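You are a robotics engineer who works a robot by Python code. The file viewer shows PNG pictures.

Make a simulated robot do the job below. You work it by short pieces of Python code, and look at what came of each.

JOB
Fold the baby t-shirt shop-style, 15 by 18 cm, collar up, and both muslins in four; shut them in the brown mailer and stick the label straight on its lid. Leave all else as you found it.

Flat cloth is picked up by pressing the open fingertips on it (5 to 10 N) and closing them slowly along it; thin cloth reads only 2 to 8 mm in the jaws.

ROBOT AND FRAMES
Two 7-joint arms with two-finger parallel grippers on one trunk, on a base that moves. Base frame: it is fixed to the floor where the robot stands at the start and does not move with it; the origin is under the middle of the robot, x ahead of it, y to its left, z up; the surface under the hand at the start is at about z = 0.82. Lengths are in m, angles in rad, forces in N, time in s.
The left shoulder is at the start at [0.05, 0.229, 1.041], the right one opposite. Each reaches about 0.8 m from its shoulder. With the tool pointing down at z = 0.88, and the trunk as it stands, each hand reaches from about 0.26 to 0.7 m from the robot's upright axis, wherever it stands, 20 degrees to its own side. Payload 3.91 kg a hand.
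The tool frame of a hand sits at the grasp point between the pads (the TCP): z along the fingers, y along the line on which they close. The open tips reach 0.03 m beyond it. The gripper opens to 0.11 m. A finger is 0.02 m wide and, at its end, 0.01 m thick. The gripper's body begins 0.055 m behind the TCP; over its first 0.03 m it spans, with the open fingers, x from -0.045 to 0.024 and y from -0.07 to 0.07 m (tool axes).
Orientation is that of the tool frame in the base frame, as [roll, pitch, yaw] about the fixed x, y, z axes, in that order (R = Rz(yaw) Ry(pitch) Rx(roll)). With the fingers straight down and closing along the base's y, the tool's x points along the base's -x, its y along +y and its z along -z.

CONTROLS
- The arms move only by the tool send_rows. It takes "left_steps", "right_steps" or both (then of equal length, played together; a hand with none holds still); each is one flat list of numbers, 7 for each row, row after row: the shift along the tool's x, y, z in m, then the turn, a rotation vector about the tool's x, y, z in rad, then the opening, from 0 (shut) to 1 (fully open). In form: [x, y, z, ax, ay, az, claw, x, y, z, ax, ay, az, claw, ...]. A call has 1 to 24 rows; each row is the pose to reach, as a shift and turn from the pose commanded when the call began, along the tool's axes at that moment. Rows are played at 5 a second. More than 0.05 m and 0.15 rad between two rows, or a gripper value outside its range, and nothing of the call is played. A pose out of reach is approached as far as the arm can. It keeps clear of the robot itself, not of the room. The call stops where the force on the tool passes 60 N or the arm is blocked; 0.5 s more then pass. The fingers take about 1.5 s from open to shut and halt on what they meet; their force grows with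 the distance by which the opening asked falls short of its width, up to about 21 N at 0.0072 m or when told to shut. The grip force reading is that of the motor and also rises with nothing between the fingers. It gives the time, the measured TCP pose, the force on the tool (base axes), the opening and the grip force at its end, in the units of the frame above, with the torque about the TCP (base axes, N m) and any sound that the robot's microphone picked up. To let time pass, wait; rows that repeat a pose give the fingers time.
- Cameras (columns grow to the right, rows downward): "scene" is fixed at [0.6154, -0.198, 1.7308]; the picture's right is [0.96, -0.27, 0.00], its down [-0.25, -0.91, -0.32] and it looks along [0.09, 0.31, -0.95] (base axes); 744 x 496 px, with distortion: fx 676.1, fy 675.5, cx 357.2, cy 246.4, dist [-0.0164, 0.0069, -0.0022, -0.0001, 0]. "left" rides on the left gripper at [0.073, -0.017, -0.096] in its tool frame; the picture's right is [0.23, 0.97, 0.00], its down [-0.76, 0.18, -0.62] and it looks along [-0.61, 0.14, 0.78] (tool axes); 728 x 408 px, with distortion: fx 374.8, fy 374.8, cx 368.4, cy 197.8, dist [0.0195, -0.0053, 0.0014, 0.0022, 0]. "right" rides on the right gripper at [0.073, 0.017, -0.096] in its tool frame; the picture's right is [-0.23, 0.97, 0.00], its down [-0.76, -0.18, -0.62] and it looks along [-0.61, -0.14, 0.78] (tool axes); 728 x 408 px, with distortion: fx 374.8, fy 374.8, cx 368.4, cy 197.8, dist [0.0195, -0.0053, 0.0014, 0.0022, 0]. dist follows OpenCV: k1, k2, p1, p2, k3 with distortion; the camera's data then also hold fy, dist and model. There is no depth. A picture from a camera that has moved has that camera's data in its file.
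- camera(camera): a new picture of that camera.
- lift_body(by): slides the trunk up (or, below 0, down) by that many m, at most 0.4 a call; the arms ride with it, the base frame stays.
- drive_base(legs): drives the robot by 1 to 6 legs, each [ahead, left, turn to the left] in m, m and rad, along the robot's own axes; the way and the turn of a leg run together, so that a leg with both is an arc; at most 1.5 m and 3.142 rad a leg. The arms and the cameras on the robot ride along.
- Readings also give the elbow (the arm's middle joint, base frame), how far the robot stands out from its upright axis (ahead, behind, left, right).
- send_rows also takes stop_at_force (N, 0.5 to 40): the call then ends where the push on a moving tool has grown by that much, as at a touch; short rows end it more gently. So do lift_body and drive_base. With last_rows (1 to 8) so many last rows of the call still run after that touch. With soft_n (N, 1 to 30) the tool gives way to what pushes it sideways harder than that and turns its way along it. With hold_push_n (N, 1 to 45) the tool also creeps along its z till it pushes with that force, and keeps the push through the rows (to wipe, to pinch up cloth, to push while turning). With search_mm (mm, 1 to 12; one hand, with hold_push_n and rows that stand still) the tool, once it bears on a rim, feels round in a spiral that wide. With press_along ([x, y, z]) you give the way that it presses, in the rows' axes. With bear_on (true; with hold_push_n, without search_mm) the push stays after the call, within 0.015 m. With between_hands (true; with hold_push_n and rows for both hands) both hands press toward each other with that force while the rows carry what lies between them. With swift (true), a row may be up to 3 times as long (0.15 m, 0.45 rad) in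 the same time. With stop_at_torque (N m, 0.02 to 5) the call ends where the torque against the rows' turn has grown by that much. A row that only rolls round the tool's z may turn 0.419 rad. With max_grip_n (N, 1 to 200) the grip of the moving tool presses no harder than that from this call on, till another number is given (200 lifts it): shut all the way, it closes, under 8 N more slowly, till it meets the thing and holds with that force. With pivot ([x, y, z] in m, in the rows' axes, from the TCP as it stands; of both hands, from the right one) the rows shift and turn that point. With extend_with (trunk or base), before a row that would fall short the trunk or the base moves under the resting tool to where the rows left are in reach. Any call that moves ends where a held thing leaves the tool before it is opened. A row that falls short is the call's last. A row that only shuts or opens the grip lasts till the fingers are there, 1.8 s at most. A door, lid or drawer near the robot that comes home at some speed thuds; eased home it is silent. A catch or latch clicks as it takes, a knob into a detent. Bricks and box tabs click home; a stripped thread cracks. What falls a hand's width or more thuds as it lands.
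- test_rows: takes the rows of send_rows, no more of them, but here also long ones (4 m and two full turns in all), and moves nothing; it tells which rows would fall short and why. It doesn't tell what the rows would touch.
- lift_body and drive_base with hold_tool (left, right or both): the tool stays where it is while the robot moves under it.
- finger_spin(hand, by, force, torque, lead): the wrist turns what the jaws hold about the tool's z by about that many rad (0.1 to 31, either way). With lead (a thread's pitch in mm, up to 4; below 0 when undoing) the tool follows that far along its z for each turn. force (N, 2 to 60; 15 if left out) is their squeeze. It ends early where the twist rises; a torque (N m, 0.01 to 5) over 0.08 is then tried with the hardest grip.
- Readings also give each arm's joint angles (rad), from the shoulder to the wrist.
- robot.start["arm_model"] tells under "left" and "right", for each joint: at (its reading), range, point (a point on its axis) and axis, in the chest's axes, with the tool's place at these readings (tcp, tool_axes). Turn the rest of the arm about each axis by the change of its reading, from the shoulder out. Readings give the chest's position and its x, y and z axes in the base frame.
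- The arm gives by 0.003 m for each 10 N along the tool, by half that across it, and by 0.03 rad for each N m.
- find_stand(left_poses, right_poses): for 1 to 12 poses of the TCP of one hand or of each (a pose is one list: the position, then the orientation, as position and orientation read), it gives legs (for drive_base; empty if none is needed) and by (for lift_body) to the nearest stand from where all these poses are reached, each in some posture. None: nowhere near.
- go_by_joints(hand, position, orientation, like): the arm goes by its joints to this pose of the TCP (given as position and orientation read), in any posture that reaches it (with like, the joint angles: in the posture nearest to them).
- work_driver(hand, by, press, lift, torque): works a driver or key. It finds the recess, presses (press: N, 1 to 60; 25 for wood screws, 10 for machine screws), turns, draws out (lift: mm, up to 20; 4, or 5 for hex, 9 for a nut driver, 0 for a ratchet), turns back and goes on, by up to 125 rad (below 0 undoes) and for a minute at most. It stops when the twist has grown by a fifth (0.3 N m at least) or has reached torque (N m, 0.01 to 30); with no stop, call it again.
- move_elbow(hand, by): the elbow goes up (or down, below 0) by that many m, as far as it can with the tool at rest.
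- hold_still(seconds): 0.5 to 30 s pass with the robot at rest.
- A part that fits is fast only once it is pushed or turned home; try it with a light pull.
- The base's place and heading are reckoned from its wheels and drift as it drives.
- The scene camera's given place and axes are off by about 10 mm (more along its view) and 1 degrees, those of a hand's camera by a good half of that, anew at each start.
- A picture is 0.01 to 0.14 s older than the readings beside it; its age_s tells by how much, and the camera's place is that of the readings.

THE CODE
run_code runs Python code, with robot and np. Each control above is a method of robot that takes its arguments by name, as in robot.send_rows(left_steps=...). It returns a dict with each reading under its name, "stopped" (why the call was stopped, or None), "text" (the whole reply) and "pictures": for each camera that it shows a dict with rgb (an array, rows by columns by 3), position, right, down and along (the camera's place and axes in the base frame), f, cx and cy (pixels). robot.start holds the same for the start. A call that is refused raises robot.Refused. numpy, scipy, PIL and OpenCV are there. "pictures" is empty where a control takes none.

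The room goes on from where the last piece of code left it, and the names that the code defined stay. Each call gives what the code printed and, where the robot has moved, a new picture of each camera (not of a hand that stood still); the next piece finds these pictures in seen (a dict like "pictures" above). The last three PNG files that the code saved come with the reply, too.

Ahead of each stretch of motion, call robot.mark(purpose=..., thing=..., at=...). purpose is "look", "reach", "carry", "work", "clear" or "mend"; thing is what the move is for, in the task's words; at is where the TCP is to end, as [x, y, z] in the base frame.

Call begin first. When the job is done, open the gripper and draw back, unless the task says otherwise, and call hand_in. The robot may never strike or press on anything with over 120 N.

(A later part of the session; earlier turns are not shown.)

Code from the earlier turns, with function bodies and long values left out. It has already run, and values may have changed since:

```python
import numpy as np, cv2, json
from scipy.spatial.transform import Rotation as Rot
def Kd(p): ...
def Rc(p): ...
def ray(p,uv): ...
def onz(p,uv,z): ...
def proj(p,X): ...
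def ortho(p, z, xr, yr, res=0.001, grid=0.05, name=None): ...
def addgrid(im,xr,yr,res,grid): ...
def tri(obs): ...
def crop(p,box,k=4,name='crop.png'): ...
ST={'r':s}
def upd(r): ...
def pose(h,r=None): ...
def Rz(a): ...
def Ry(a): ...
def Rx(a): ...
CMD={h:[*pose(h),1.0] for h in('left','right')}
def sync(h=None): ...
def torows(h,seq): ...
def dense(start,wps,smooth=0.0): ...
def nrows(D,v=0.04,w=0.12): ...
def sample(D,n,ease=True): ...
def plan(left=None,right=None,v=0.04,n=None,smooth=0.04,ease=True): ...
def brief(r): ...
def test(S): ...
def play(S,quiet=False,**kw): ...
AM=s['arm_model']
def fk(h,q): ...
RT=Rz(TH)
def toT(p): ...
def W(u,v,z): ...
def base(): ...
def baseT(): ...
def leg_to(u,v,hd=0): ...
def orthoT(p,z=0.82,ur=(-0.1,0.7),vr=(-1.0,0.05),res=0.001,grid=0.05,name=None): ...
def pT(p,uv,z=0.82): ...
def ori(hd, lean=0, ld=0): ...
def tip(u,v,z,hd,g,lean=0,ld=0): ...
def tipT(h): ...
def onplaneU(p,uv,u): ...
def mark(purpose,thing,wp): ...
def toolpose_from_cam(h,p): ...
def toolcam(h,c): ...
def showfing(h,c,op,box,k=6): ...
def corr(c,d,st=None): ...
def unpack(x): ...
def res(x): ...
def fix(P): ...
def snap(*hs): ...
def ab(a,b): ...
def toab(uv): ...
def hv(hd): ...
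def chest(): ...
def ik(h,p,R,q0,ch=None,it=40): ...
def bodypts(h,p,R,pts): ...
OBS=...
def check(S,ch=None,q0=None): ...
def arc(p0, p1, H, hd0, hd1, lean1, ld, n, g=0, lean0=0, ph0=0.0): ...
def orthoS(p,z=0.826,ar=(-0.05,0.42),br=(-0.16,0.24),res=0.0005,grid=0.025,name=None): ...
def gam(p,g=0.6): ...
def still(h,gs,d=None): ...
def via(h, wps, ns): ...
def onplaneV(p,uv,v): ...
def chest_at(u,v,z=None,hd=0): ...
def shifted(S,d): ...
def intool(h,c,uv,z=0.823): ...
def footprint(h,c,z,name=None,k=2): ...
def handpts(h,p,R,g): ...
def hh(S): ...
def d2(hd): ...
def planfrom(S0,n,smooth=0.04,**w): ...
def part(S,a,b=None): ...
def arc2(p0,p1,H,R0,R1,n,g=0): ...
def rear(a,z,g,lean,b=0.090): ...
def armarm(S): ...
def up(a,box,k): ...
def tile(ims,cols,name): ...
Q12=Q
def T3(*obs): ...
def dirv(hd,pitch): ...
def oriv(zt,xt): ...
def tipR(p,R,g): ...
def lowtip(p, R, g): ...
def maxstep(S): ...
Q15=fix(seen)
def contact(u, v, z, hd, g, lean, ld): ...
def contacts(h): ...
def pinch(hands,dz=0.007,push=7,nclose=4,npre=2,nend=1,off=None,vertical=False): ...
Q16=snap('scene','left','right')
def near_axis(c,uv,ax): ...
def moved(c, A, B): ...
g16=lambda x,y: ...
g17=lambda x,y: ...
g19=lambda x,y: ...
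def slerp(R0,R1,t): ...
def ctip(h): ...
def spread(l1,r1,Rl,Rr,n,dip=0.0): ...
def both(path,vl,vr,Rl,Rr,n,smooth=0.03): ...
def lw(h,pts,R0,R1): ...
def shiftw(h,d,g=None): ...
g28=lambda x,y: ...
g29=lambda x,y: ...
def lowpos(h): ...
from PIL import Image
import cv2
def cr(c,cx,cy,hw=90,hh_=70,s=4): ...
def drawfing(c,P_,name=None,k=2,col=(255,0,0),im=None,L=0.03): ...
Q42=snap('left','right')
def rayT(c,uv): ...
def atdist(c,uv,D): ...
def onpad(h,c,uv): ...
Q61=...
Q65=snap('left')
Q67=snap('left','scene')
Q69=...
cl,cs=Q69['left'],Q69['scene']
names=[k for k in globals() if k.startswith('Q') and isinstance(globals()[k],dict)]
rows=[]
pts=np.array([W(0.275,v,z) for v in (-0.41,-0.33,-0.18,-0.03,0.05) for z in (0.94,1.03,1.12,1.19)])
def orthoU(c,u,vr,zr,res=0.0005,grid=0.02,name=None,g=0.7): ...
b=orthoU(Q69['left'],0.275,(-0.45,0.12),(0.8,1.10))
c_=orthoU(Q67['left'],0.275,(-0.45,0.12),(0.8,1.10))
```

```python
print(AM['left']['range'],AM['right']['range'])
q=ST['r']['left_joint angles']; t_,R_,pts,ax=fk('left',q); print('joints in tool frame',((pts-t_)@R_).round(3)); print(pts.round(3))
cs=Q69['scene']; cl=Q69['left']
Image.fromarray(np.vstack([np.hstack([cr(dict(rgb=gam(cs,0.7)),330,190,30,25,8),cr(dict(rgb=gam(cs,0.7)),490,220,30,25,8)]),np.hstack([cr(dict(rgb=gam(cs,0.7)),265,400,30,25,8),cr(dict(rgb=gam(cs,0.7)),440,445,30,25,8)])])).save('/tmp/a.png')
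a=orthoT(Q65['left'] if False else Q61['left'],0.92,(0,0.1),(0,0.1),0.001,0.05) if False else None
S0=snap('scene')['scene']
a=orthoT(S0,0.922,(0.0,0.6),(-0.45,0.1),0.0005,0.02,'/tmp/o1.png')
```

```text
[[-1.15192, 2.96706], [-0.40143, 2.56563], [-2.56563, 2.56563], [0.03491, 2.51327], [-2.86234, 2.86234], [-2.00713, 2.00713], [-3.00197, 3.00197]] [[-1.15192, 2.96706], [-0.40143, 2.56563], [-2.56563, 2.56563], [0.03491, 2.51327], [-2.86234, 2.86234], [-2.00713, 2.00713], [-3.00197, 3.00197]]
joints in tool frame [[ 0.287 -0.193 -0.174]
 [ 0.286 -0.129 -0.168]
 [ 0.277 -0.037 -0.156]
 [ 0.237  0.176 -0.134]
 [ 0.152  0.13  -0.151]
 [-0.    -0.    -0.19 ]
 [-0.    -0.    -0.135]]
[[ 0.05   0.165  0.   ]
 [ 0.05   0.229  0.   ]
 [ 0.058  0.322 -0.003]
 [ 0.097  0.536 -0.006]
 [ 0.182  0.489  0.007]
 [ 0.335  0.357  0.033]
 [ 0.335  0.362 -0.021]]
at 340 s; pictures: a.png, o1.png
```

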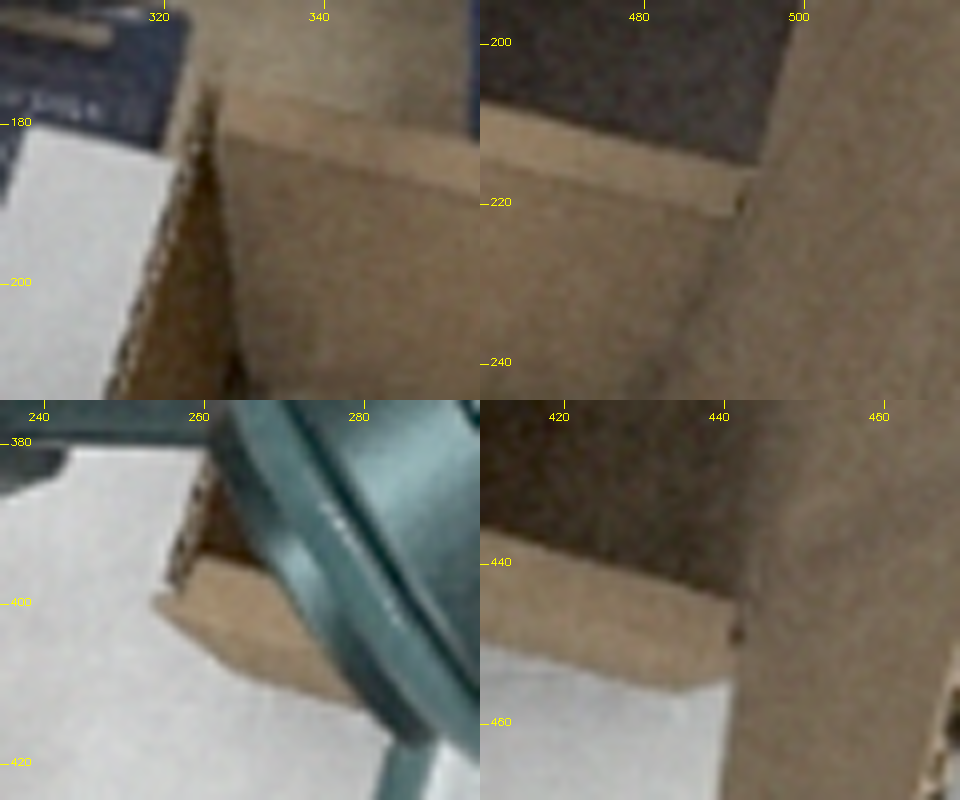

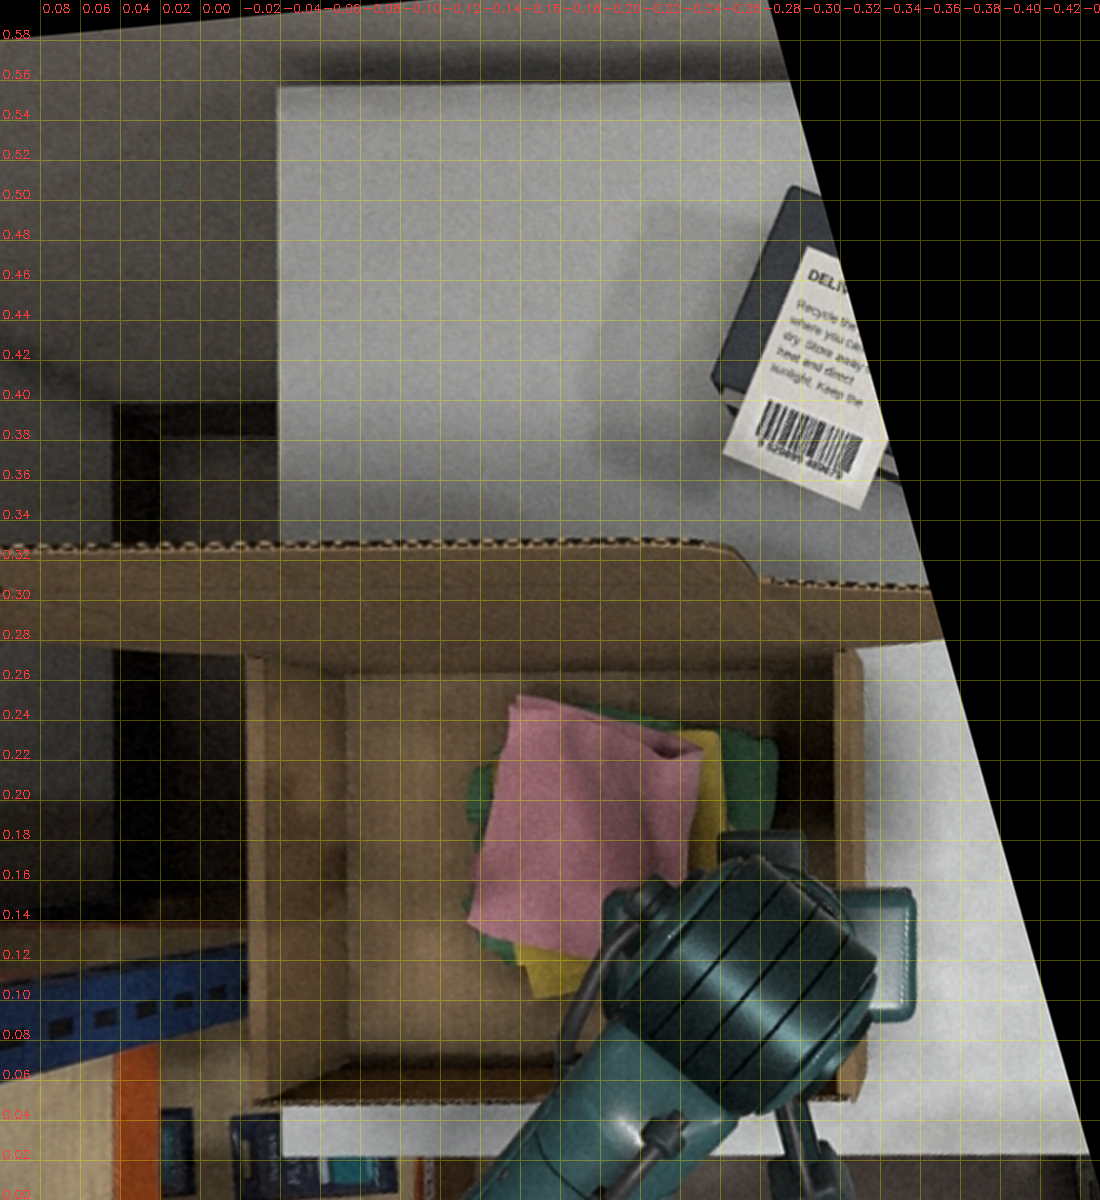

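```python
BX=dict(uh=0.36,vc=-0.64,zh=0.922,yaw=0.0,hw=0.140)
def lidframe(th,B=None):
    B=B or BX; t=np.radians(th); Y=Rz(B['yaw'])
    return np.array([B['uh'],B['vc'],B['zh']]),Y@np.array([-np.sin(t),0,np.cos(t)]),Y@np.array([-np.cos(t),0,-np.sin(t)]),Y@np.array([0,1.,0])
def flappose(h,th,ph,a=0.16,s=0.066,tilt=0,g=0.0,B=None,dn=0.0):
    B=B or BX; o,ea,en,ev=lidframe(th,B); sg=1 if h=='left' else -1; f=np.radians(ph); tl=np.radians(tilt)
    er=sg*np.cos(f)*ev+np.sin(f)*en; et=-sg*np.sin(f)*ev+np.cos(f)*en
    p=o+ea*a+sg*ev*B['hw']+er*s+et*dn
    z=-ea*np.cos(tl)-er*np.sin(tl)
    return tipR(p,oriv(z,er),g)
c0,A0=chest()
qL=np.array([1.44,0.53,-1.3,1.66,1.29,-1.6,-0.2])
for dz in (0,0.075):
  for uh in (0.33,0.37,0.41):
    B=dict(BX,uh=uh); ch=(c0+[0,0,dz],A0); print('dz',dz,'uh',uh)
    for h in ('left','right'):
        q=qL.copy(); o=[]
        for th,ph in [(0,0),(0,25),(0,50),(0,75),(0,100),(10,100),(20,95),(30,95),(40,95),(50,95)]:
            P_=flappose(h,th,ph,B=B); q,e,pts=ik(h,P_[0],P_[1],q,ch)
            if (th,ph) in [(0,0),(0,100),(30,95),(40,95),(50,95)]: o.append(f'{th},{ph}: e{e:.3f} q{q.round(1).tolist()} w{toT(pts[5]).round(2).tolist()}')
        print(' ',h); print('    '+'\n    '.join(o))
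```

```text
dz 0 uh 0.33
  left
    0,0: e0.000 q[1.6, 0.7, -1.3, 1.4, 1.5, -1.9, -0.8] w[0.33, -0.43, 1.3]
    0,100: e0.000 q[1.6, 0.7, -1.3, 1.7, 1.6, -1.9, 1.2] w[0.27, -0.51, 1.3]
    30,95: e0.000 q[1.4, 0.9, -1.4, 2.5, 1.1, -1.7, 1.6] w[0.08, -0.51, 1.22]
    40,95: e0.053 q[1.3, 1.0, -1.5, 2.5, 0.7, -1.7, 1.7] w[0.07, -0.5, 1.16]
    50,95: e0.084 q[1.2, 1.0, -1.7, 2.5, 0.2, -1.7, 1.8] w[0.04, -0.5, 1.09]
  right
    0,0: e0.000 q[1.6, 0.5, -1.3, 1.4, 1.5, -1.9, -0.7] w[0.33, -0.85, 1.3]
    0,100: e0.000 q[1.6, 0.5, -1.3, 1.6, 1.6, -1.9, 1.3] w[0.26, -0.77, 1.3]
    30,95: e0.000 q[1.5, 0.6, -1.4, 2.4, 1.1, -1.7, 1.7] w[0.08, -0.77, 1.22]
    40,95: e0.000 q[1.4, 0.6, -1.6, 2.5, 0.7, -1.8, 1.9] w[0.04, -0.77, 1.17]
    50,95: e0.020 q[1.4, 0.5, -1.8, 2.5, 0.3, -1.9, 2.0] w[0.01, -0.77, 1.11]
dz 0 uh 0.37
  left
    0,0: e0.000 q[1.6, 0.6, -1.3, 1.2, 1.5, -1.9, -1.0] w[0.37, -0.43, 1.3]
    0,100: e0.000 q[1.6, 0.6, -1.2, 1.5, 1.6, -1.9, 1.1] w[0.31, -0.51, 1.3]
    30,95: e0.000 q[1.4, 0.9, -1.3, 2.3, 1.1, -1.6, 1.5] w[0.12, -0.51, 1.22]
    40,95: e0.000 q[1.3, 0.9, -1.4, 2.5, 0.7, -1.6, 1.6] w[0.08, -0.51, 1.17]
    50,95: e0.025 q[1.2, 1.0, -1.6, 2.5, 0.3, -1.6, 1.7] w[0.05, -0.5, 1.11]
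  right
    0,0: e0.000 q[1.6, 0.4, -1.3, 1.2, 1.5, -1.8, -0.9] w[0.37, -0.85, 1.3]
    0,100: e0.000 q[1.6, 0.4, -1.3, 1.4, 1.5, -1.9, 1.2] w[0.31, -0.77, 1.3]
    30,95: e0.000 q[1.5, 0.6, -1.4, 2.2, 1.0, -1.7, 1.6] w[0.12, -0.77, 1.22]
    40,95: e0.000 q[1.4, 0.6, -1.5, 2.4, 0.7, -1.7, 1.8] w[0.08, -0.77, 1.17]
    50,95: e0.000 q[1.3, 0.6, -1.7, 2.5, 0.4, -1.8, 1.9] w[0.04, -0.77, 1.12]
dz 0 uh 0.41
  left
    0,0: e0.000 q[1.6, 0.5, -1.3, 0.9, 1.4, -1.8, -1.1] w[0.41, -0.43, 1.3]
    0,100: e0.000 q[1.6, 0.5, -1.2, 1.3, 1.5, -1.9, 1.0] w[0.35, -0.51, 1.3]
    30,95: e0.000 q[1.4, 0.9, -1.3, 2.2, 1.0, -1.6, 1.4] w[0.16, -0.51, 1.22]
    40,95: e0.000 q[1.3, 0.9, -1.4, 2.4, 0.7, -1.5, 1.5] w[0.12, -0.51, 1.17]
    50,95: e0.000 q[1.2, 0.9, -1.5, 2.4, 0.3, -1.5, 1.6] w[0.08, -0.51, 1.12]
  right
    0,0: e0.000 q[1.6, 0.3, -1.3, 0.9, 1.5, -1.8, -1.0] w[0.41, -0.85, 1.3]
    0,100: e0.000 q[1.6, 0.3, -1.3, 1.2, 1.5, -1.9, 1.1] w[0.35, -0.77, 1.3]
    30,95: e0.000 q[1.4, 0.6, -1.4, 2.1, 1.0, -1.6, 1.5] w[0.16, -0.77, 1.22]
    40,95: e0.000 q[1.4, 0.6, -1.5, 2.3, 0.7, -1.6, 1.6] w[0.12, -0.77, 1.17]
    50,95: e0.000 q[1.3, 0.6, -1.7, 2.3, 0.4, -1.7, 1.8] w[0.08, -0.77, 1.12]
dz 0.075 uh 0.33
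  left
    0,0: e0.000 q[1.5, 0.7, -1.3, 1.5, 1.5, -1.7, -0.8] w[0.33, -0.43, 1.3]
    0,100: e0.000 q[1.4, 0.7, -1.3, 1.8, 1.5, -1.8, 1.2] w[0.27, -0.51, 1.3]
    30,95: e0.000 q[1.2, 0.9, -1.5, 2.4, 0.8, -1.6, 1.6] w[0.08, -0.51, 1.22]
    40,95: e0.012 q[1.1, 1.0, -1.6, 2.5, 0.3, -1.6, 1.7] w[0.04, -0.51, 1.17]
    50,95: e0.004 q[0.9, 0.9, -1.8, 2.5, -0.1, -1.6, 1.8] w[-0.0, -0.51, 1.11]
  right
    0,0: e0.000 q[1.5, 0.6, -1.3, 1.4, 1.5, -1.7, -0.7] w[0.33, -0.85, 1.3]
    0,100: e0.000 q[1.4, 0.5, -1.3, 1.7, 1.5, -1.8, 1.3] w[0.26, -0.77, 1.3]
    30,95: e0.000 q[1.3, 0.6, -1.5, 2.3, 0.8, -1.7, 1.7] w[0.08, -0.77, 1.22]
    40,95: e0.000 q[1.2, 0.6, -1.7, 2.4, 0.4, -1.7, 1.9] w[0.04, -0.77, 1.17]
    50,95: e0.000 q[1.1, 0.6, -1.9, 2.4, 0.0, -1.8, 1.9] w[-0.0, -0.77, 1.12]
dz 0.075 uh 0.37
  left
    0,0: e0.000 q[1.5, 0.6, -1.3, 1.3, 1.4, -1.7, -1.0] w[0.37, -0.43, 1.3]
    0,100: e0.000 q[1.4, 0.6, -1.3, 1.6, 1.4, -1.8, 1.1] w[0.31, -0.51, 1.3]
    30,95: e0.000 q[1.2, 0.9, -1.4, 2.3, 0.8, -1.5, 1.5] w[0.12, -0.51, 1.22]
    40,95: e0.000 q[1.1, 0.9, -1.5, 2.4, 0.4, -1.5, 1.6] w[0.08, -0.51, 1.17]
    50,95: e0.000 q[0.9, 0.9, -1.7, 2.4, -0.0, -1.5, 1.7] w[0.04, -0.51, 1.12]
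  right
    0,0: e0.000 q[1.5, 0.5, -1.3, 1.2, 1.4, -1.7, -0.8] w[0.37, -0.85, 1.3]
    0,100: e0.000 q[1.4, 0.4, -1.3, 1.5, 1.4, -1.8, 1.2] w[0.31, -0.77, 1.3]
    30,95: e0.000 q[1.3, 0.6, -1.5, 2.2, 0.8, -1.6, 1.6] w[0.12, -0.77, 1.22]
    40,95: e0.000 q[1.2, 0.6, -1.6, 2.3, 0.5, -1.6, 1.7] w[0.08, -0.77, 1.17]
    50,95: e0.000 q[1.1, 0.6, -1.8, 2.3, 0.1, -1.7, 1.9] w[0.04, -0.77, 1.12]
dz 0.075 uh 0.41
  left
    0,0: e0.000 q[1.5, 0.5, -1.3, 1.0, 1.4, -1.7, -1.1] w[0.41, -0.43, 1.3]
    0,100: e0.000 q[1.4, 0.5, -1.3, 1.4, 1.4, -1.8, 1.0] w[0.35, -0.51, 1.3]
    30,95: e0.000 q[1.2, 0.9, -1.4, 2.2, 0.8, -1.5, 1.4] w[0.16, -0.51, 1.22]
    40,95: e0.000 q[1.1, 0.9, -1.5, 2.3, 0.5, -1.4, 1.5] w[0.12, -0.51, 1.17]
    50,95: e0.000 q[1.0, 0.9, -1.6, 2.3, 0.1, -1.4, 1.7] w[0.08, -0.51, 1.12]
  right
    0,0: e0.000 q[1.5, 0.3, -1.4, 0.9, 1.4, -1.7, -1.0] w[0.41, -0.85, 1.3]
    0,100: e0.000 q[1.4, 0.3, -1.3, 1.3, 1.4, -1.8, 1.1] w[0.35, -0.77, 1.3]
    30,95: e0.000 q[1.3, 0.6, -1.5, 2.1, 0.8, -1.6, 1.5] w[0.16, -0.77, 1.22]
    40,95: e0.000 q[1.2, 0.6, -1.6, 2.2, 0.5, -1.5, 1.7] w[0.12, -0.77, 1.17]
    50,95: e0.000 q[1.1, 0.6, -1.7, 2.2, 0.1, -1.6, 1.8] w[0.08, -0.77, 1.12]
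at 340 s; pictures: none, as the robot has not moved
```

```python
c42=Q42['right']
Image.fromarray(np.hstack([cr(dict(rgb=gam(c42,0.7)),150,210,65,60,6),cr(dict(rgb=gam(S0,0.7)),570,436,80,60,6)])).save('/tmp/a.png')
for uw in (0.25,0.30,0.39):
    PW=tip(uw,-0.87,1.17,90,0.03,8,0)
    q1,e,pts=ik('right',PW[0],PW[1],[1.6,0.45,-1.3,1.3,1.5,-1.85,-0.9]); q0=np.array(ST['r']['right_joint angles'])
    tr=[]
    for t in np.linspace(0,1,11):
        t_,R_,pp,_=fk('right',q0*(1-t)+q1*t); tr.append(toT(A0@(t_+0.03*R_[:,2])+c0).round(2).tolist())
    print(uw,round(e,4),q1.round(2),tr)
```

```text
0.25 0.0 [ 1.71  0.73 -1.14  1.78  1.67 -1.99 -0.51] [[0.37, -0.76, 0.96], [0.36, -0.66, 1.01], [0.35, -0.6, 1.11], [0.37, -0.58, 1.22], [0.4, -0.61, 1.31], [0.44, -0.67, 1.36], [0.48, -0.73, 1.35], [0.48, -0.78, 1.3], [0.44, -0.81, 1.24], [0.35, -0.84, 1.19], [0.25, -0.87, 1.17]]
0.3 0.0 [ 1.72  0.65 -1.19  1.57  1.58 -1.96 -0.65] [[0.37, -0.76, 0.96], [0.36, -0.67, 1.01], [0.36, -0.6, 1.1], [0.39, -0.58, 1.21], [0.43, -0.61, 1.3], [0.48, -0.68, 1.35], [0.51, -0.74, 1.34], [0.52, -0.8, 1.3], [0.48, -0.83, 1.23], [0.4, -0.85, 1.18], [0.3, -0.87, 1.17]]
0.39 0.0 [ 1.76  0.44 -1.26  1.09  1.46 -1.89 -0.95] [[0.37, -0.76, 0.96], [0.37, -0.67, 1.0], [0.39, -0.6, 1.09], [0.43, -0.59, 1.19], [0.48, -0.62, 1.28], [0.53, -0.69, 1.33], [0.57, -0.77, 1.33], [0.58, -0.83, 1.29], [0.55, -0.87, 1.23], [0.48, -0.88, 1.18], [0.39, -0.87, 1.17]]
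at 340 s; pictures: a.png
```

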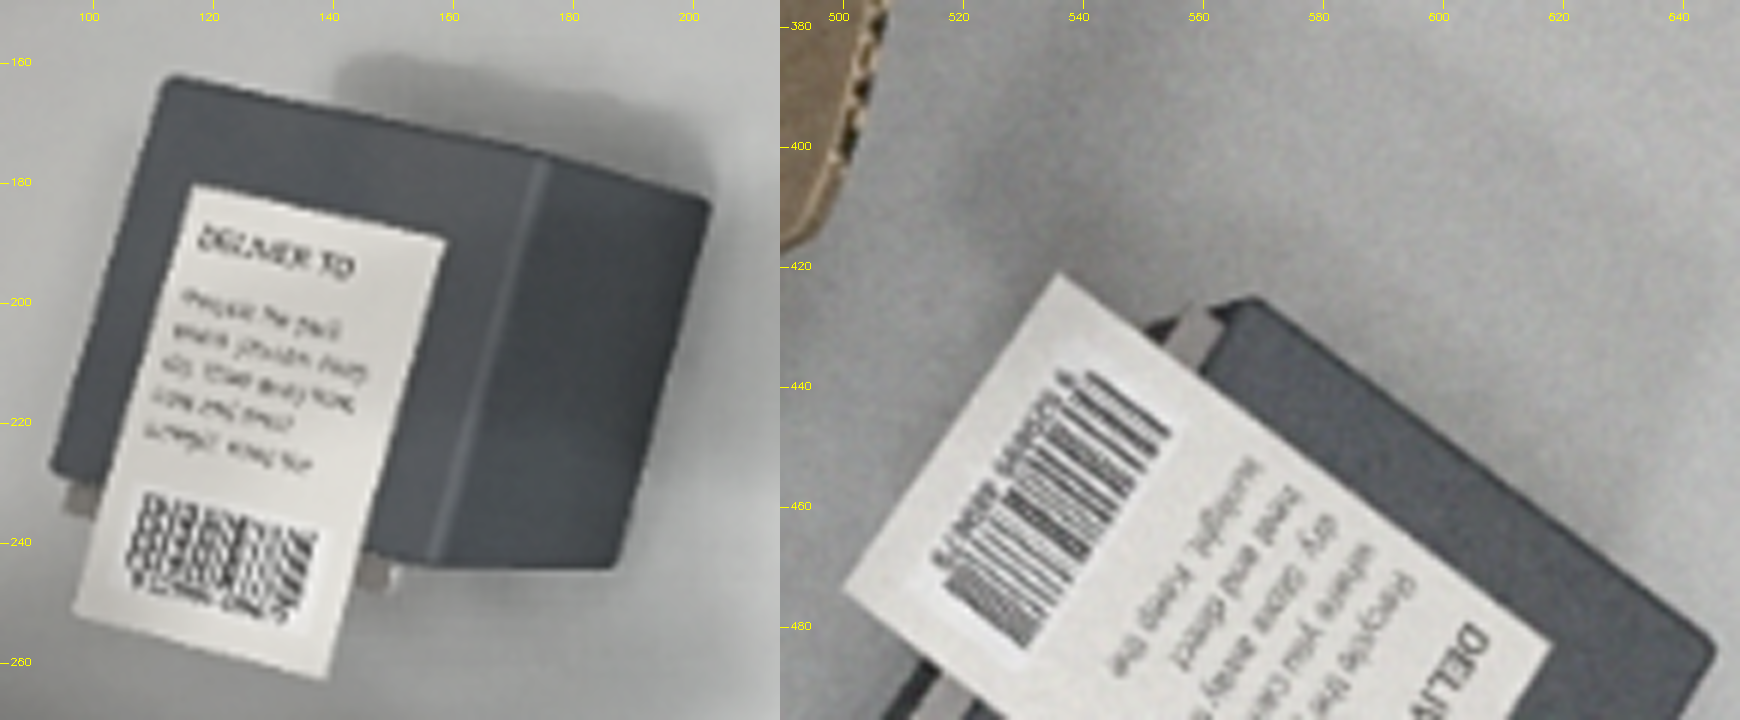

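```python
LB=[T3((c42,a),(S0,b)) for a,b in (((96.5,251.5),(536,421)),((139,263),(500,473.5)),((116.5,180),(618,483.5)))]
print(np.linalg.norm(LB[0]-LB[1]),np.linalg.norm(LB[0]-LB[2]))
T3((c42,(112,162)),(S0,(646,483))); T3((c42,(93,227)),(S0,(568,425)))
print([pT(c42,uv,0.82).round(3).tolist() for uv in ((203,183),(187,244))],[pT(c42,uv,0.92).round(3).tolist() for uv in ((175,175),(157,244),(159,189))])
```

```text
[ 0.3732 -0.26    0.914 ] [[-0.4, -1.5], [-2.0, -0.4]]
[ 0.3449 -0.3291  0.9116] [[-0.5, -1.6], [-2.2, -0.4]]
[ 0.4758 -0.3039  0.9195] [[-0.4, -1.3], [-1.9, -0.5]]
0.07470916945061028 0.11173280628356205
[ 0.5075 -0.2945  0.9166] [[-0.4, -1.4], [-2.0, -0.6]]
[ 0.4113 -0.2541  0.913 ] [[-0.3, -1.1], [-1.5, -0.3]]
[[0.472, -0.384, 0.82], [0.37, -0.345, 0.82]] [[0.462, -0.404, 0.92], [0.364, -0.368, 0.92], [0.446, -0.376, 0.92]]
at 340 s; pictures: none, as the robot has not moved
```

```python
PW=tip(0.31,-0.86,1.18,90,0.03,14,0)
q1,e,pts=ik('right',PW[0],PW[1],[1.6,0.45,-1.3,1.3,1.5,-1.85,-0.9]); print(q1.round(2),e)
mark('reach','brown mailer',PW)
try:
    r=upd(robot.go_by_joints(hand='right',position=[float(x) for x in PW[0]],orientation=[float(x) for x in Rot.from_matrix(PW[1]).as_euler('xyz')],like=[float(x) for x in q1]))
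    sync('right'); brief(r); print(r['text'][:600])
except robot.Refused as ex:
    print('refused',ex)
```

```text
[ 1.74  0.65 -1.19  1.61  1.52 -1.91 -0.63] 9.583638013998156e-06
t=345.2 stop=None
 left: T=[ 0.1403 -0.301   1.0465] F=[-0.3, 0.1, -0.4] open=0.04 gf=0.2 q=[1.26, 1.478, -1.127, 2.19, 1.557, -1.759, 0.705]
 right: T=[ 0.3022 -0.86    1.2083] F=[-0.5, -0.4, 0.0] open=0.0288 gf=0.1 q=[1.789, 0.665, -1.262, 1.62, 1.562, -1.859, -0.63]
 stops so far: 1
t: 345.2
left_position: [0.6141, -0.1082, 1.0465]
left_orientation: [3.049, -0.002, 2.595]
left_force: [-0.3, 0.1, -0.4]
left_ft_torque: [-0.02, -0.05, 0.0]
left_opening: 0.04
left_grip_force: 0.2
left_joint angles: [1.26, 1.478, -1.127, 2.19, 1.557, -1.759, 0.705]
left_elbow: [0.496, 0.1539, 1.1971]
right_position: [0.463, -0.6702, 1.2083]
right_orientation: [-2.894, 0.0, -2.113]
right_force: [-0.5, -0.4, 0.0]
right_ft_torque: [0.07, -0.06, 0.03]
right_opening: 0.0288
right_grip_force: 0.1
right_joint angles: [1.789, 0.665, -1.262, 1.62, 1.562, -1.859, -0.63]
right_elbow: [0.1731, -0.7529, 1.
at 345 s; pictures: scene, right
```

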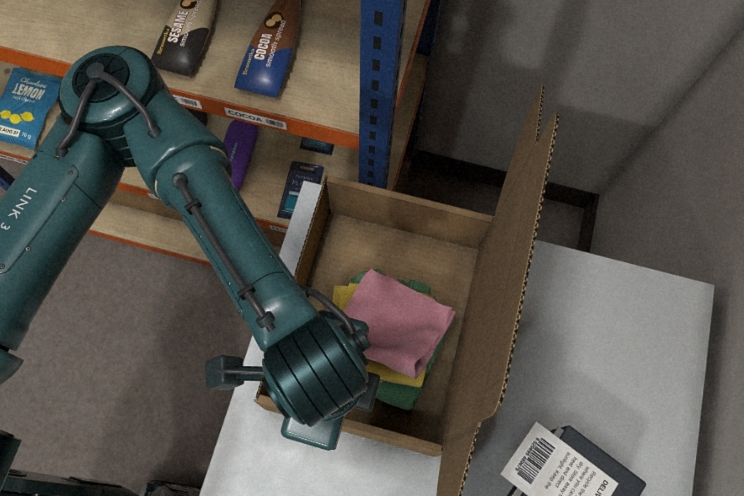

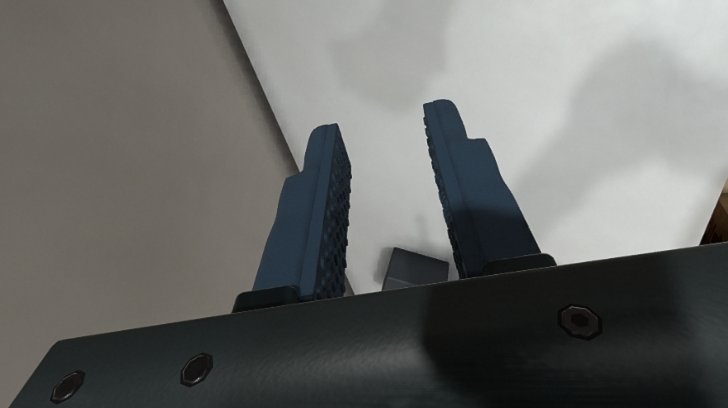

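```python
G=tip(0.165,-0.322,0.897,0,0.04,15,0)
S=plan(left=[tip(0.15,-0.322,0.95,0,0.04,15,0),G],n=7)
Gc=(G[0],G[1],0.0); S['left']+=[(G[0],G[1],G[2]*f) for f in (0.7,0.4,0.1,0)]
du,dv=0.125,-0.485
SL=planfrom(S,24,left=[tip(0.19,-0.322-0.44,0.897,0,0,15,0),tip(0.165+du,-0.322+dv,0.897,0,0,15,0)],smooth=0.06)
maxstep(SL); t=test(SL); check(S); armarm(SL)
q=ST['r']['left_joint angles']
for i,P_ in enumerate(SL['left']):
    q,e,pts=ik('left',P_[0],P_[1],q)
    if i%4==2: print(i,q.round(2),'elbow',toT(pts[3]).round(2),'wrist',toT(pts[5]).round(2))
```

```text
left maxstep 0.027 0.073
every row is in reach
left ikerr 0.0 {'lid': (0.083, 0), 'wall': (0.052, 10), 'printer': (0.208, 10), 'shelf': (0.096, 3)} lowest body z 0.967 q [ 1.01  1.53 -1.36  2.26  1.13 -1.13  0.83] elbow [-0.1141 -0.1359  1.1895]
arm-arm min 0.041 at 34
2 [ 1.15  1.58 -1.21  2.31  1.4  -1.42  0.75] elbow [-0.13 -0.13  1.2 ] wrist [ 0.11 -0.32  1.19]
6 [ 1.01  1.53 -1.36  2.26  1.13 -1.13  0.83] elbow [-0.11 -0.14  1.19] wrist [ 0.11 -0.32  1.11]
10 [ 1.01  1.53 -1.36  2.26  1.13 -1.13  0.83] elbow [-0.11 -0.14  1.19] wrist [ 0.11 -0.32  1.11]
14 [ 1.02  1.34 -1.36  2.32  1.03 -1.28  1.05] elbow [-0.06 -0.15  1.16] wrist [ 0.11 -0.39  1.11]
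18 [ 1.06  0.96 -1.38  2.31  0.94 -1.53  1.33] elbow [ 0.03 -0.2   1.11] wrist [ 0.12 -0.49  1.11]
22 [ 1.09  0.56 -1.42  2.16  0.91 -1.69  1.51] elbow [ 0.1  -0.3   1.08] wrist [ 0.12 -0.6   1.11]
26 [ 1.11  0.2  -1.44  1.89  0.88 -1.74  1.59] elbow [ 0.13 -0.4   1.07] wrist [ 0.13 -0.7   1.11]
30 [ 1.16 -0.05 -1.44  1.5   0.89 -1.67  1.48] elbow [ 0.14 -0.48  1.08] wrist [ 0.18 -0.78  1.11]
34 [ 1.21 -0.18 -1.41  1.16  0.91 -1.56  1.3 ] elbow [ 0.14 -0.52  1.1 ] wrist [ 0.23 -0.81  1.11]
at 345 s; pictures: scene
```

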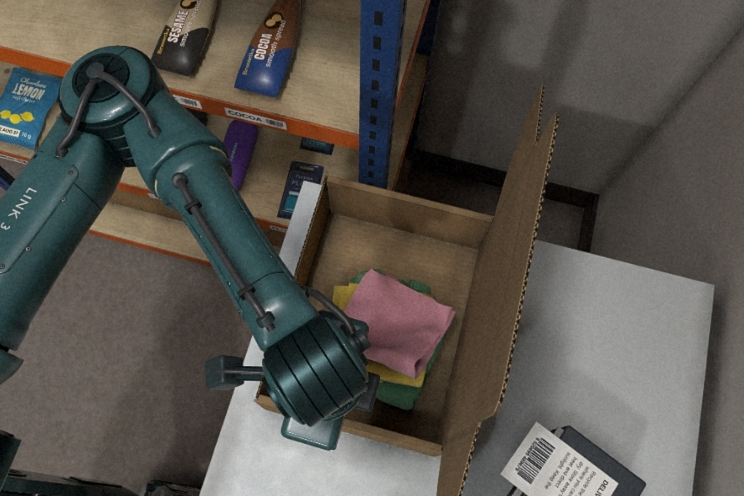

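```python
mark('reach','brown mailer',G)
r=play(part(S,0,7),stop_at_force=8) if False else play(part(S,0,7))
Q70=snap('left','scene')
print(tipT('left'))
```

```text
t=347.0 stop=None
 left: T=[ 0.1566 -0.321   0.9223] F=[-0.2, 0.0, -0.2] open=0.04 gf=0.1 q=[0.976, 1.527, -1.337, 2.25, 1.126, -1.129, 0.827]
 right: T=[ 0.3025 -0.86    1.2083] F=[-0.4, -0.5, 0.0] open=0.0288 gf=0.1 q=[1.789, 0.665, -1.262, 1.62, 1.562, -1.859, -0.63]
 left joints allow a turn about the tool's z of: [3.84, -2.094]
 stops so far: 1
[ 0.1642 -0.321   0.8933]
at 347 s; pictures: scene, left
```

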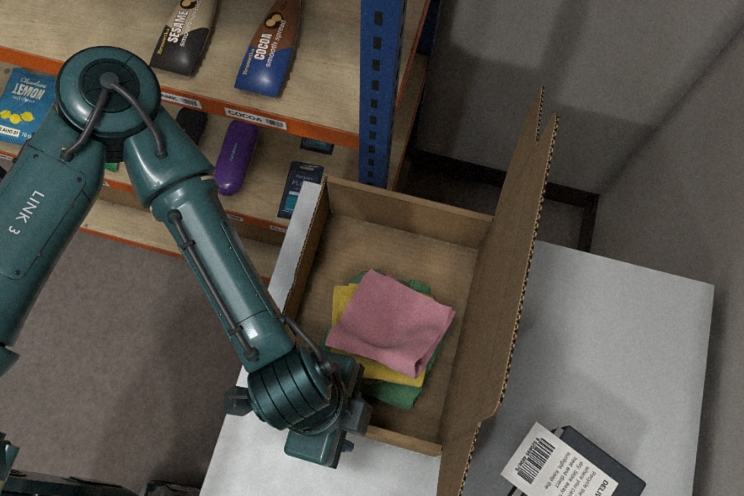

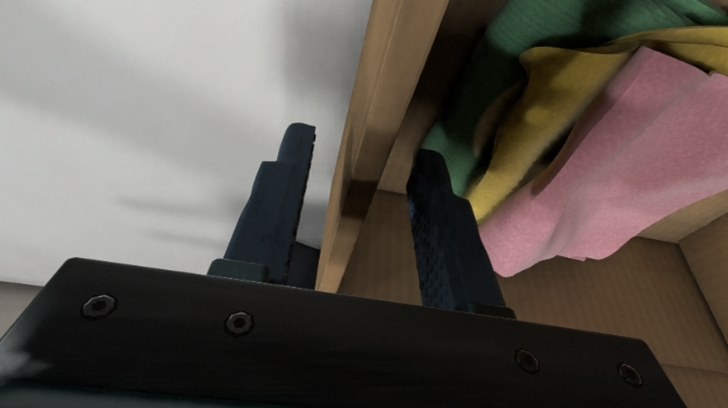

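```python
mark('carry','brown mailer',SL['left'][-1])
r=play({'left':[(G[0],G[1],G[2]*f) for f in (0.7,0.4,0.1,0,0)]},max_grip_n=13)
if 0.005<r['left_opening']<0.016:
    S=plan(left=[tip(0.165,-0.33,0.900,0,0,15,0),tip(0.19,-0.322-0.44,0.900,0,0,15,0),tip(0.165+du,-0.322+dv,0.898,0,0,15,0)],n=24,smooth=0.05)
    PR=tip(0.395,-0.872,1.175,90,0.03,3,0)
    S['right']=sample(dense(tuple(CMD['right']),[PR],0),24)
    maxstep(S); t=test(S); armarm(S)
    if 'every row' in t['text']:
        r=play(S)
        Q71=snap('left','right','scene')
```

```text
t=349.4 stop=None
 left: T=[ 0.1565 -0.3211  0.9233] F=[-0.5, -0.2, -0.1] open=0.0093 gf=13.1 q=[0.977, 1.527, -1.333, 2.251, 1.126, -1.134, 0.833]
 right: T=[ 0.3025 -0.86    1.2083] F=[-0.4, -0.4, 0.1] open=0.0288 gf=0.0 q=[1.789, 0.665, -1.262, 1.62, 1.562, -1.859, -0.63]
 left_mean force: [-0.36, -0.08, -0.2]
 right_mean force: [-0.42, -0.54, 0.02]
 left joints allow a turn about the tool's z of: [3.84, -2.094]
 stops so far: 1
left maxstep 0.027 0.0
right maxstep 0.005 0.011
every row is in reach
arm-arm min 0.106 at 23
t=354.8 stop=None
 left: T=[ 0.2826 -0.8062  0.9233] F=[-0.5, 0.6, -0.8] open=0.0093 gf=13.3 q=[1.223, -0.182, -1.428, 1.15, 0.923, -1.548, 1.306]
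 right: T=[ 0.3939 -0.8723  1.2047] F=[-0.4, -0.3, 0.1] open=0.0288 gf=0.1 q=[1.84, 0.363, -1.389, 0.878, 1.566, -1.904, -1.044]
 left joints allow a turn about the tool's z of: [4.363, -1.92]
 right joints allow a turn about the tool's z of: [4.014, -1.92]
 stops so far: 1
at 355 s; pictures: scene, right, left
```

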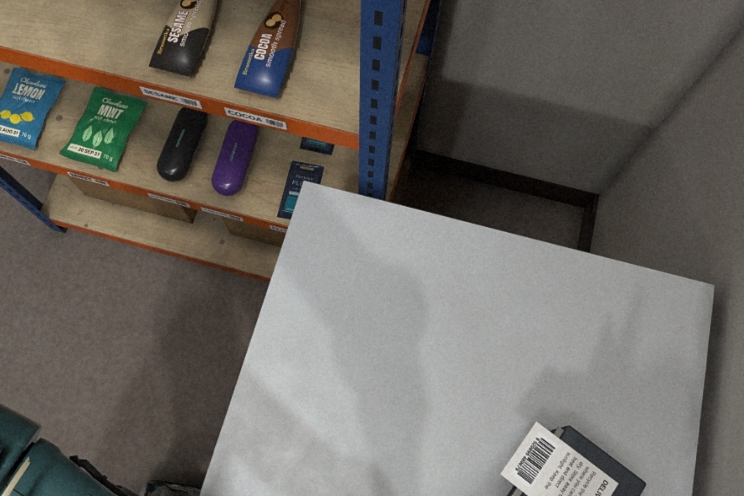

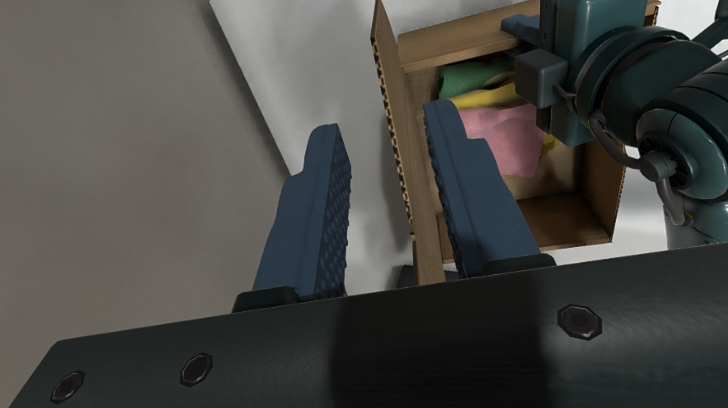

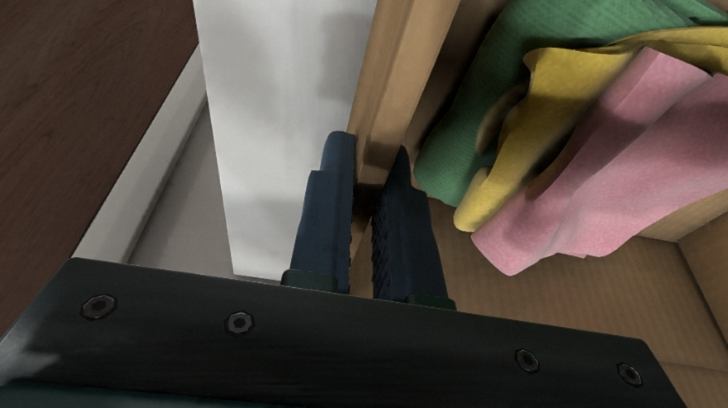

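```python
sh=RT@np.array([0.125,-0.485,0]); OBS['lid']=OBS['lid']+sh; OBS['wall']=OBS['wall']+sh
p,R,g=CMD['left']
S={'left':via('left',[(p+[0,0,-0.001],R,0.03/0.11)],[3])}
PL=tip(0.392,-0.445,1.175,-90,0.03,3,0)
S=planfrom(S,22,left=[tip(0.275,-0.806,0.96,0,0.03,15,0),tip(0.25,-0.66,1.12,-8,0.03,22,0),tip(0.28,-0.52,1.19,-45,0.03,18,0),tip(0.32,-0.44,1.19,-80,0.03,10,0),PL],smooth=0.04)
maxstep(S); t=test(S); check(S); armarm(S)
print([toT(x[0]).round(2).tolist() for x in S['left']])
```

```text
left maxstep 0.041 0.123
every row is in reach
left ikerr 0.0001 {'lid': (0.083, 24), 'wall': (0.052, 2), 'printer': (0.272, 2), 'shelf': (0.226, 20)} lowest body z 0.967 q [ 1.76  0.45 -1.2   0.95  1.41 -1.99 -1.07] elbow [ 0.1362 -0.3297  1.2625]
arm-arm min 0.098 at 5
[[0.28, -0.81, 0.93], [0.28, -0.81, 0.93], [0.28, -0.81, 0.93], [0.28, -0.81, 0.93], [0.28, -0.81, 0.95], [0.27, -0.8, 0.99], [0.26, -0.78, 1.02], [0.26, -0.75, 1.05], [0.25, -0.72, 1.08], [0.25, -0.7, 1.11], [0.24, -0.67, 1.14], [0.24, -0.64, 1.16], [0.25, -0.62, 1.17], [0.26, -0.59, 1.18], [0.26, -0.56, 1.2], [0.27, -0.54, 1.21], [0.27, -0.51, 1.22], [0.28, -0.5, 1.22], [0.29, -0.48, 1.22], [0.3, -0.47, 1.22], [0.31, -0.45, 1.22], [0.33, -0.44, 1.22], [0.36, -0.44, 1.21], [0.38, -0.44, 1.21], [0.39, -0.44, 1.2]]
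at 355 s; pictures: scene
```

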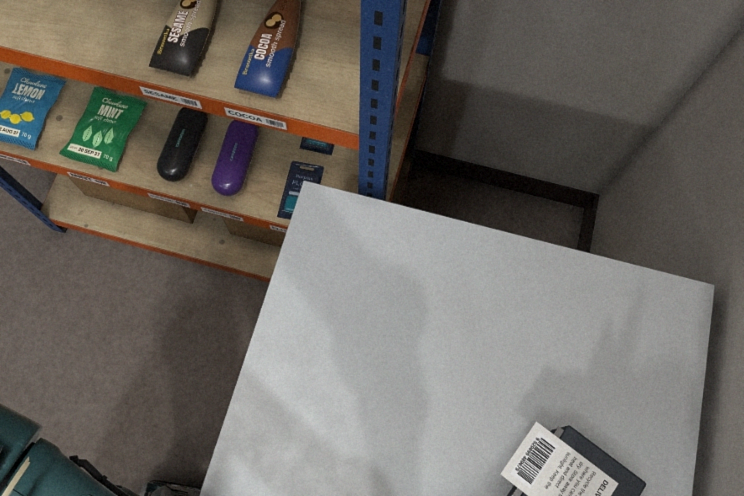

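```python
mark('reach','brown mailer',PL)
r=play(part(S,0,13),quiet=True)
Q72=snap('left','right')
r=play(part(S,13))
Q73=snap('left','right')
a=orthoU(Q72['left'],0.40,(-0.93,-0.40),(0.88,1.26),name='/tmp/o1.png')
Image.fromarray(np.vstack([gam(Q72['left'],0.7),gam(Q72['right'],0.7)])).save('/tmp/a.png')
```

```text
t=360.9 stop=None
 left: T=[ 0.3919 -0.4441  1.2006] F=[-0.3, -0.2, -0.2] open=0.0304 gf=0.1 q=[1.841, 0.468, -1.412, 0.944, 1.587, -1.897, -1.07]
 right: T=[ 0.3939 -0.8723  1.2047] F=[-0.6, -0.3, 0.2] open=0.0288 gf=0.0 q=[1.845, 0.365, -1.403, 0.88, 1.576, -1.897, -1.042]
 left joints allow a turn about the tool's z of: [1.92, -4.014]
 stops so far: 1
at 361 s; pictures: scene, left, o1.png, a.png
```

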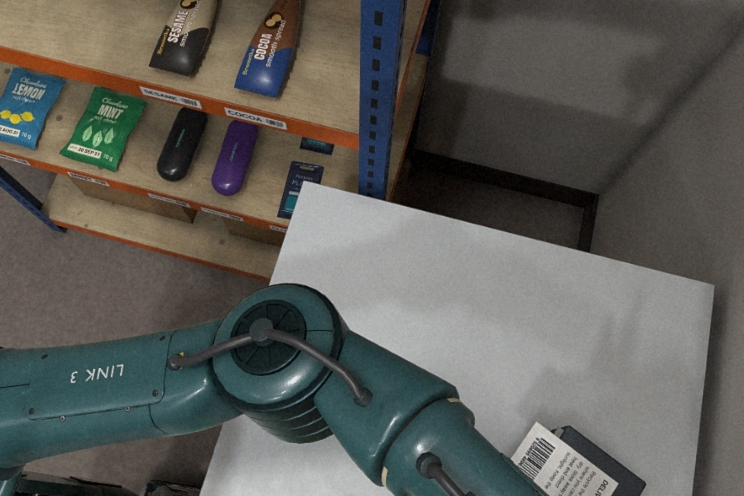

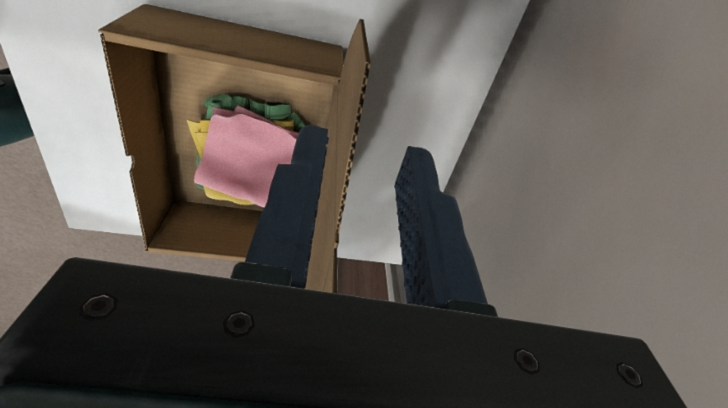

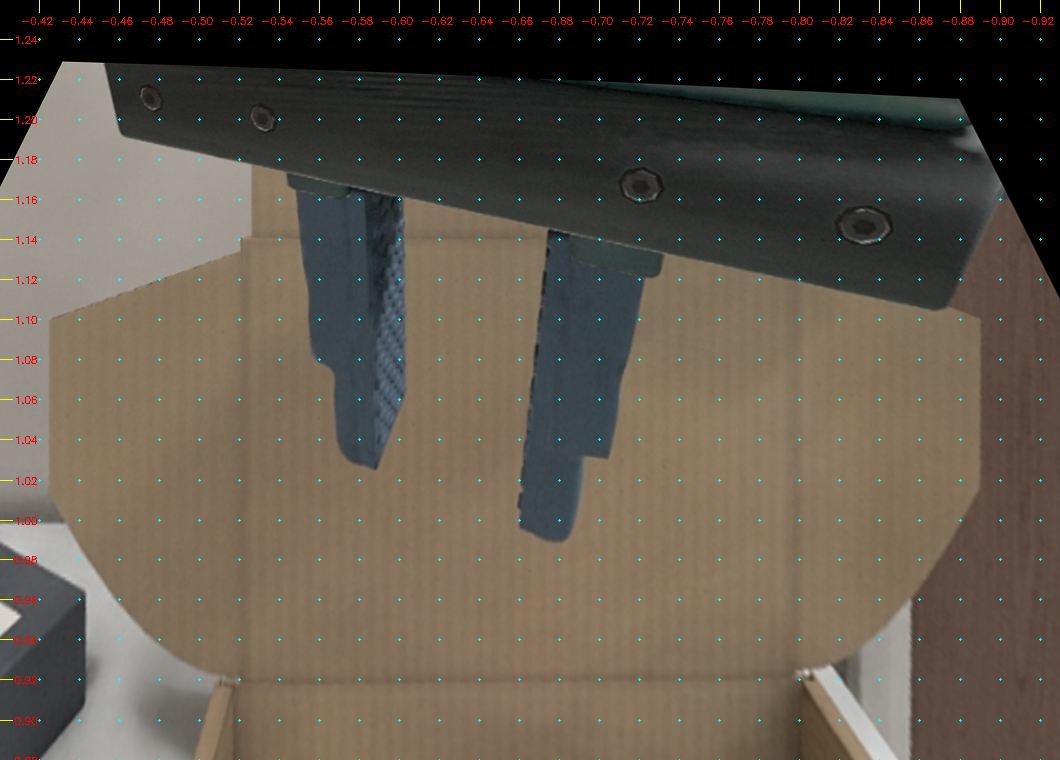

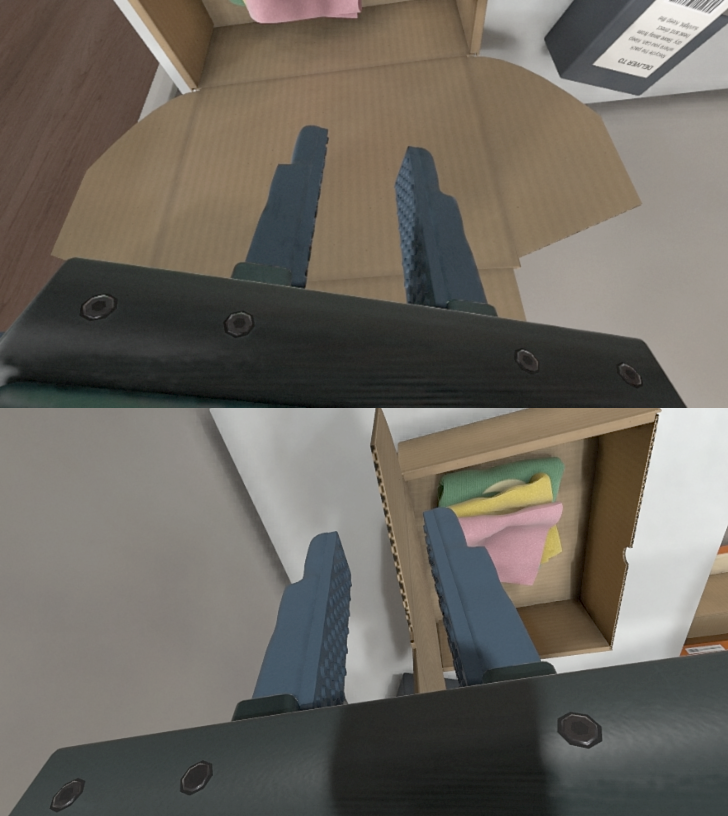

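```python
a,b,c_=Q72['left'],Q73['left'],Q73['right']
def crg(c,x,y,hw=30,s=6): return cr(dict(rgb=gam(c,0.7)),x,y,hw,hw,s)
Image.fromarray(np.vstack([np.hstack([crg(a,635,200),crg(a,520,262),crg(a,60,250),crg(a,470,58)]),np.hstack([crg(b,365,45),crg(b,338,240),crg(b,105,35),crg(b,150,245)]),np.hstack([crg(c_,378,35),crg(c_,412,232),crg(c_,655,30),crg(c_,610,240)])])).save('/tmp/a.png')
```

```text
at 361 s; pictures: a.png
```

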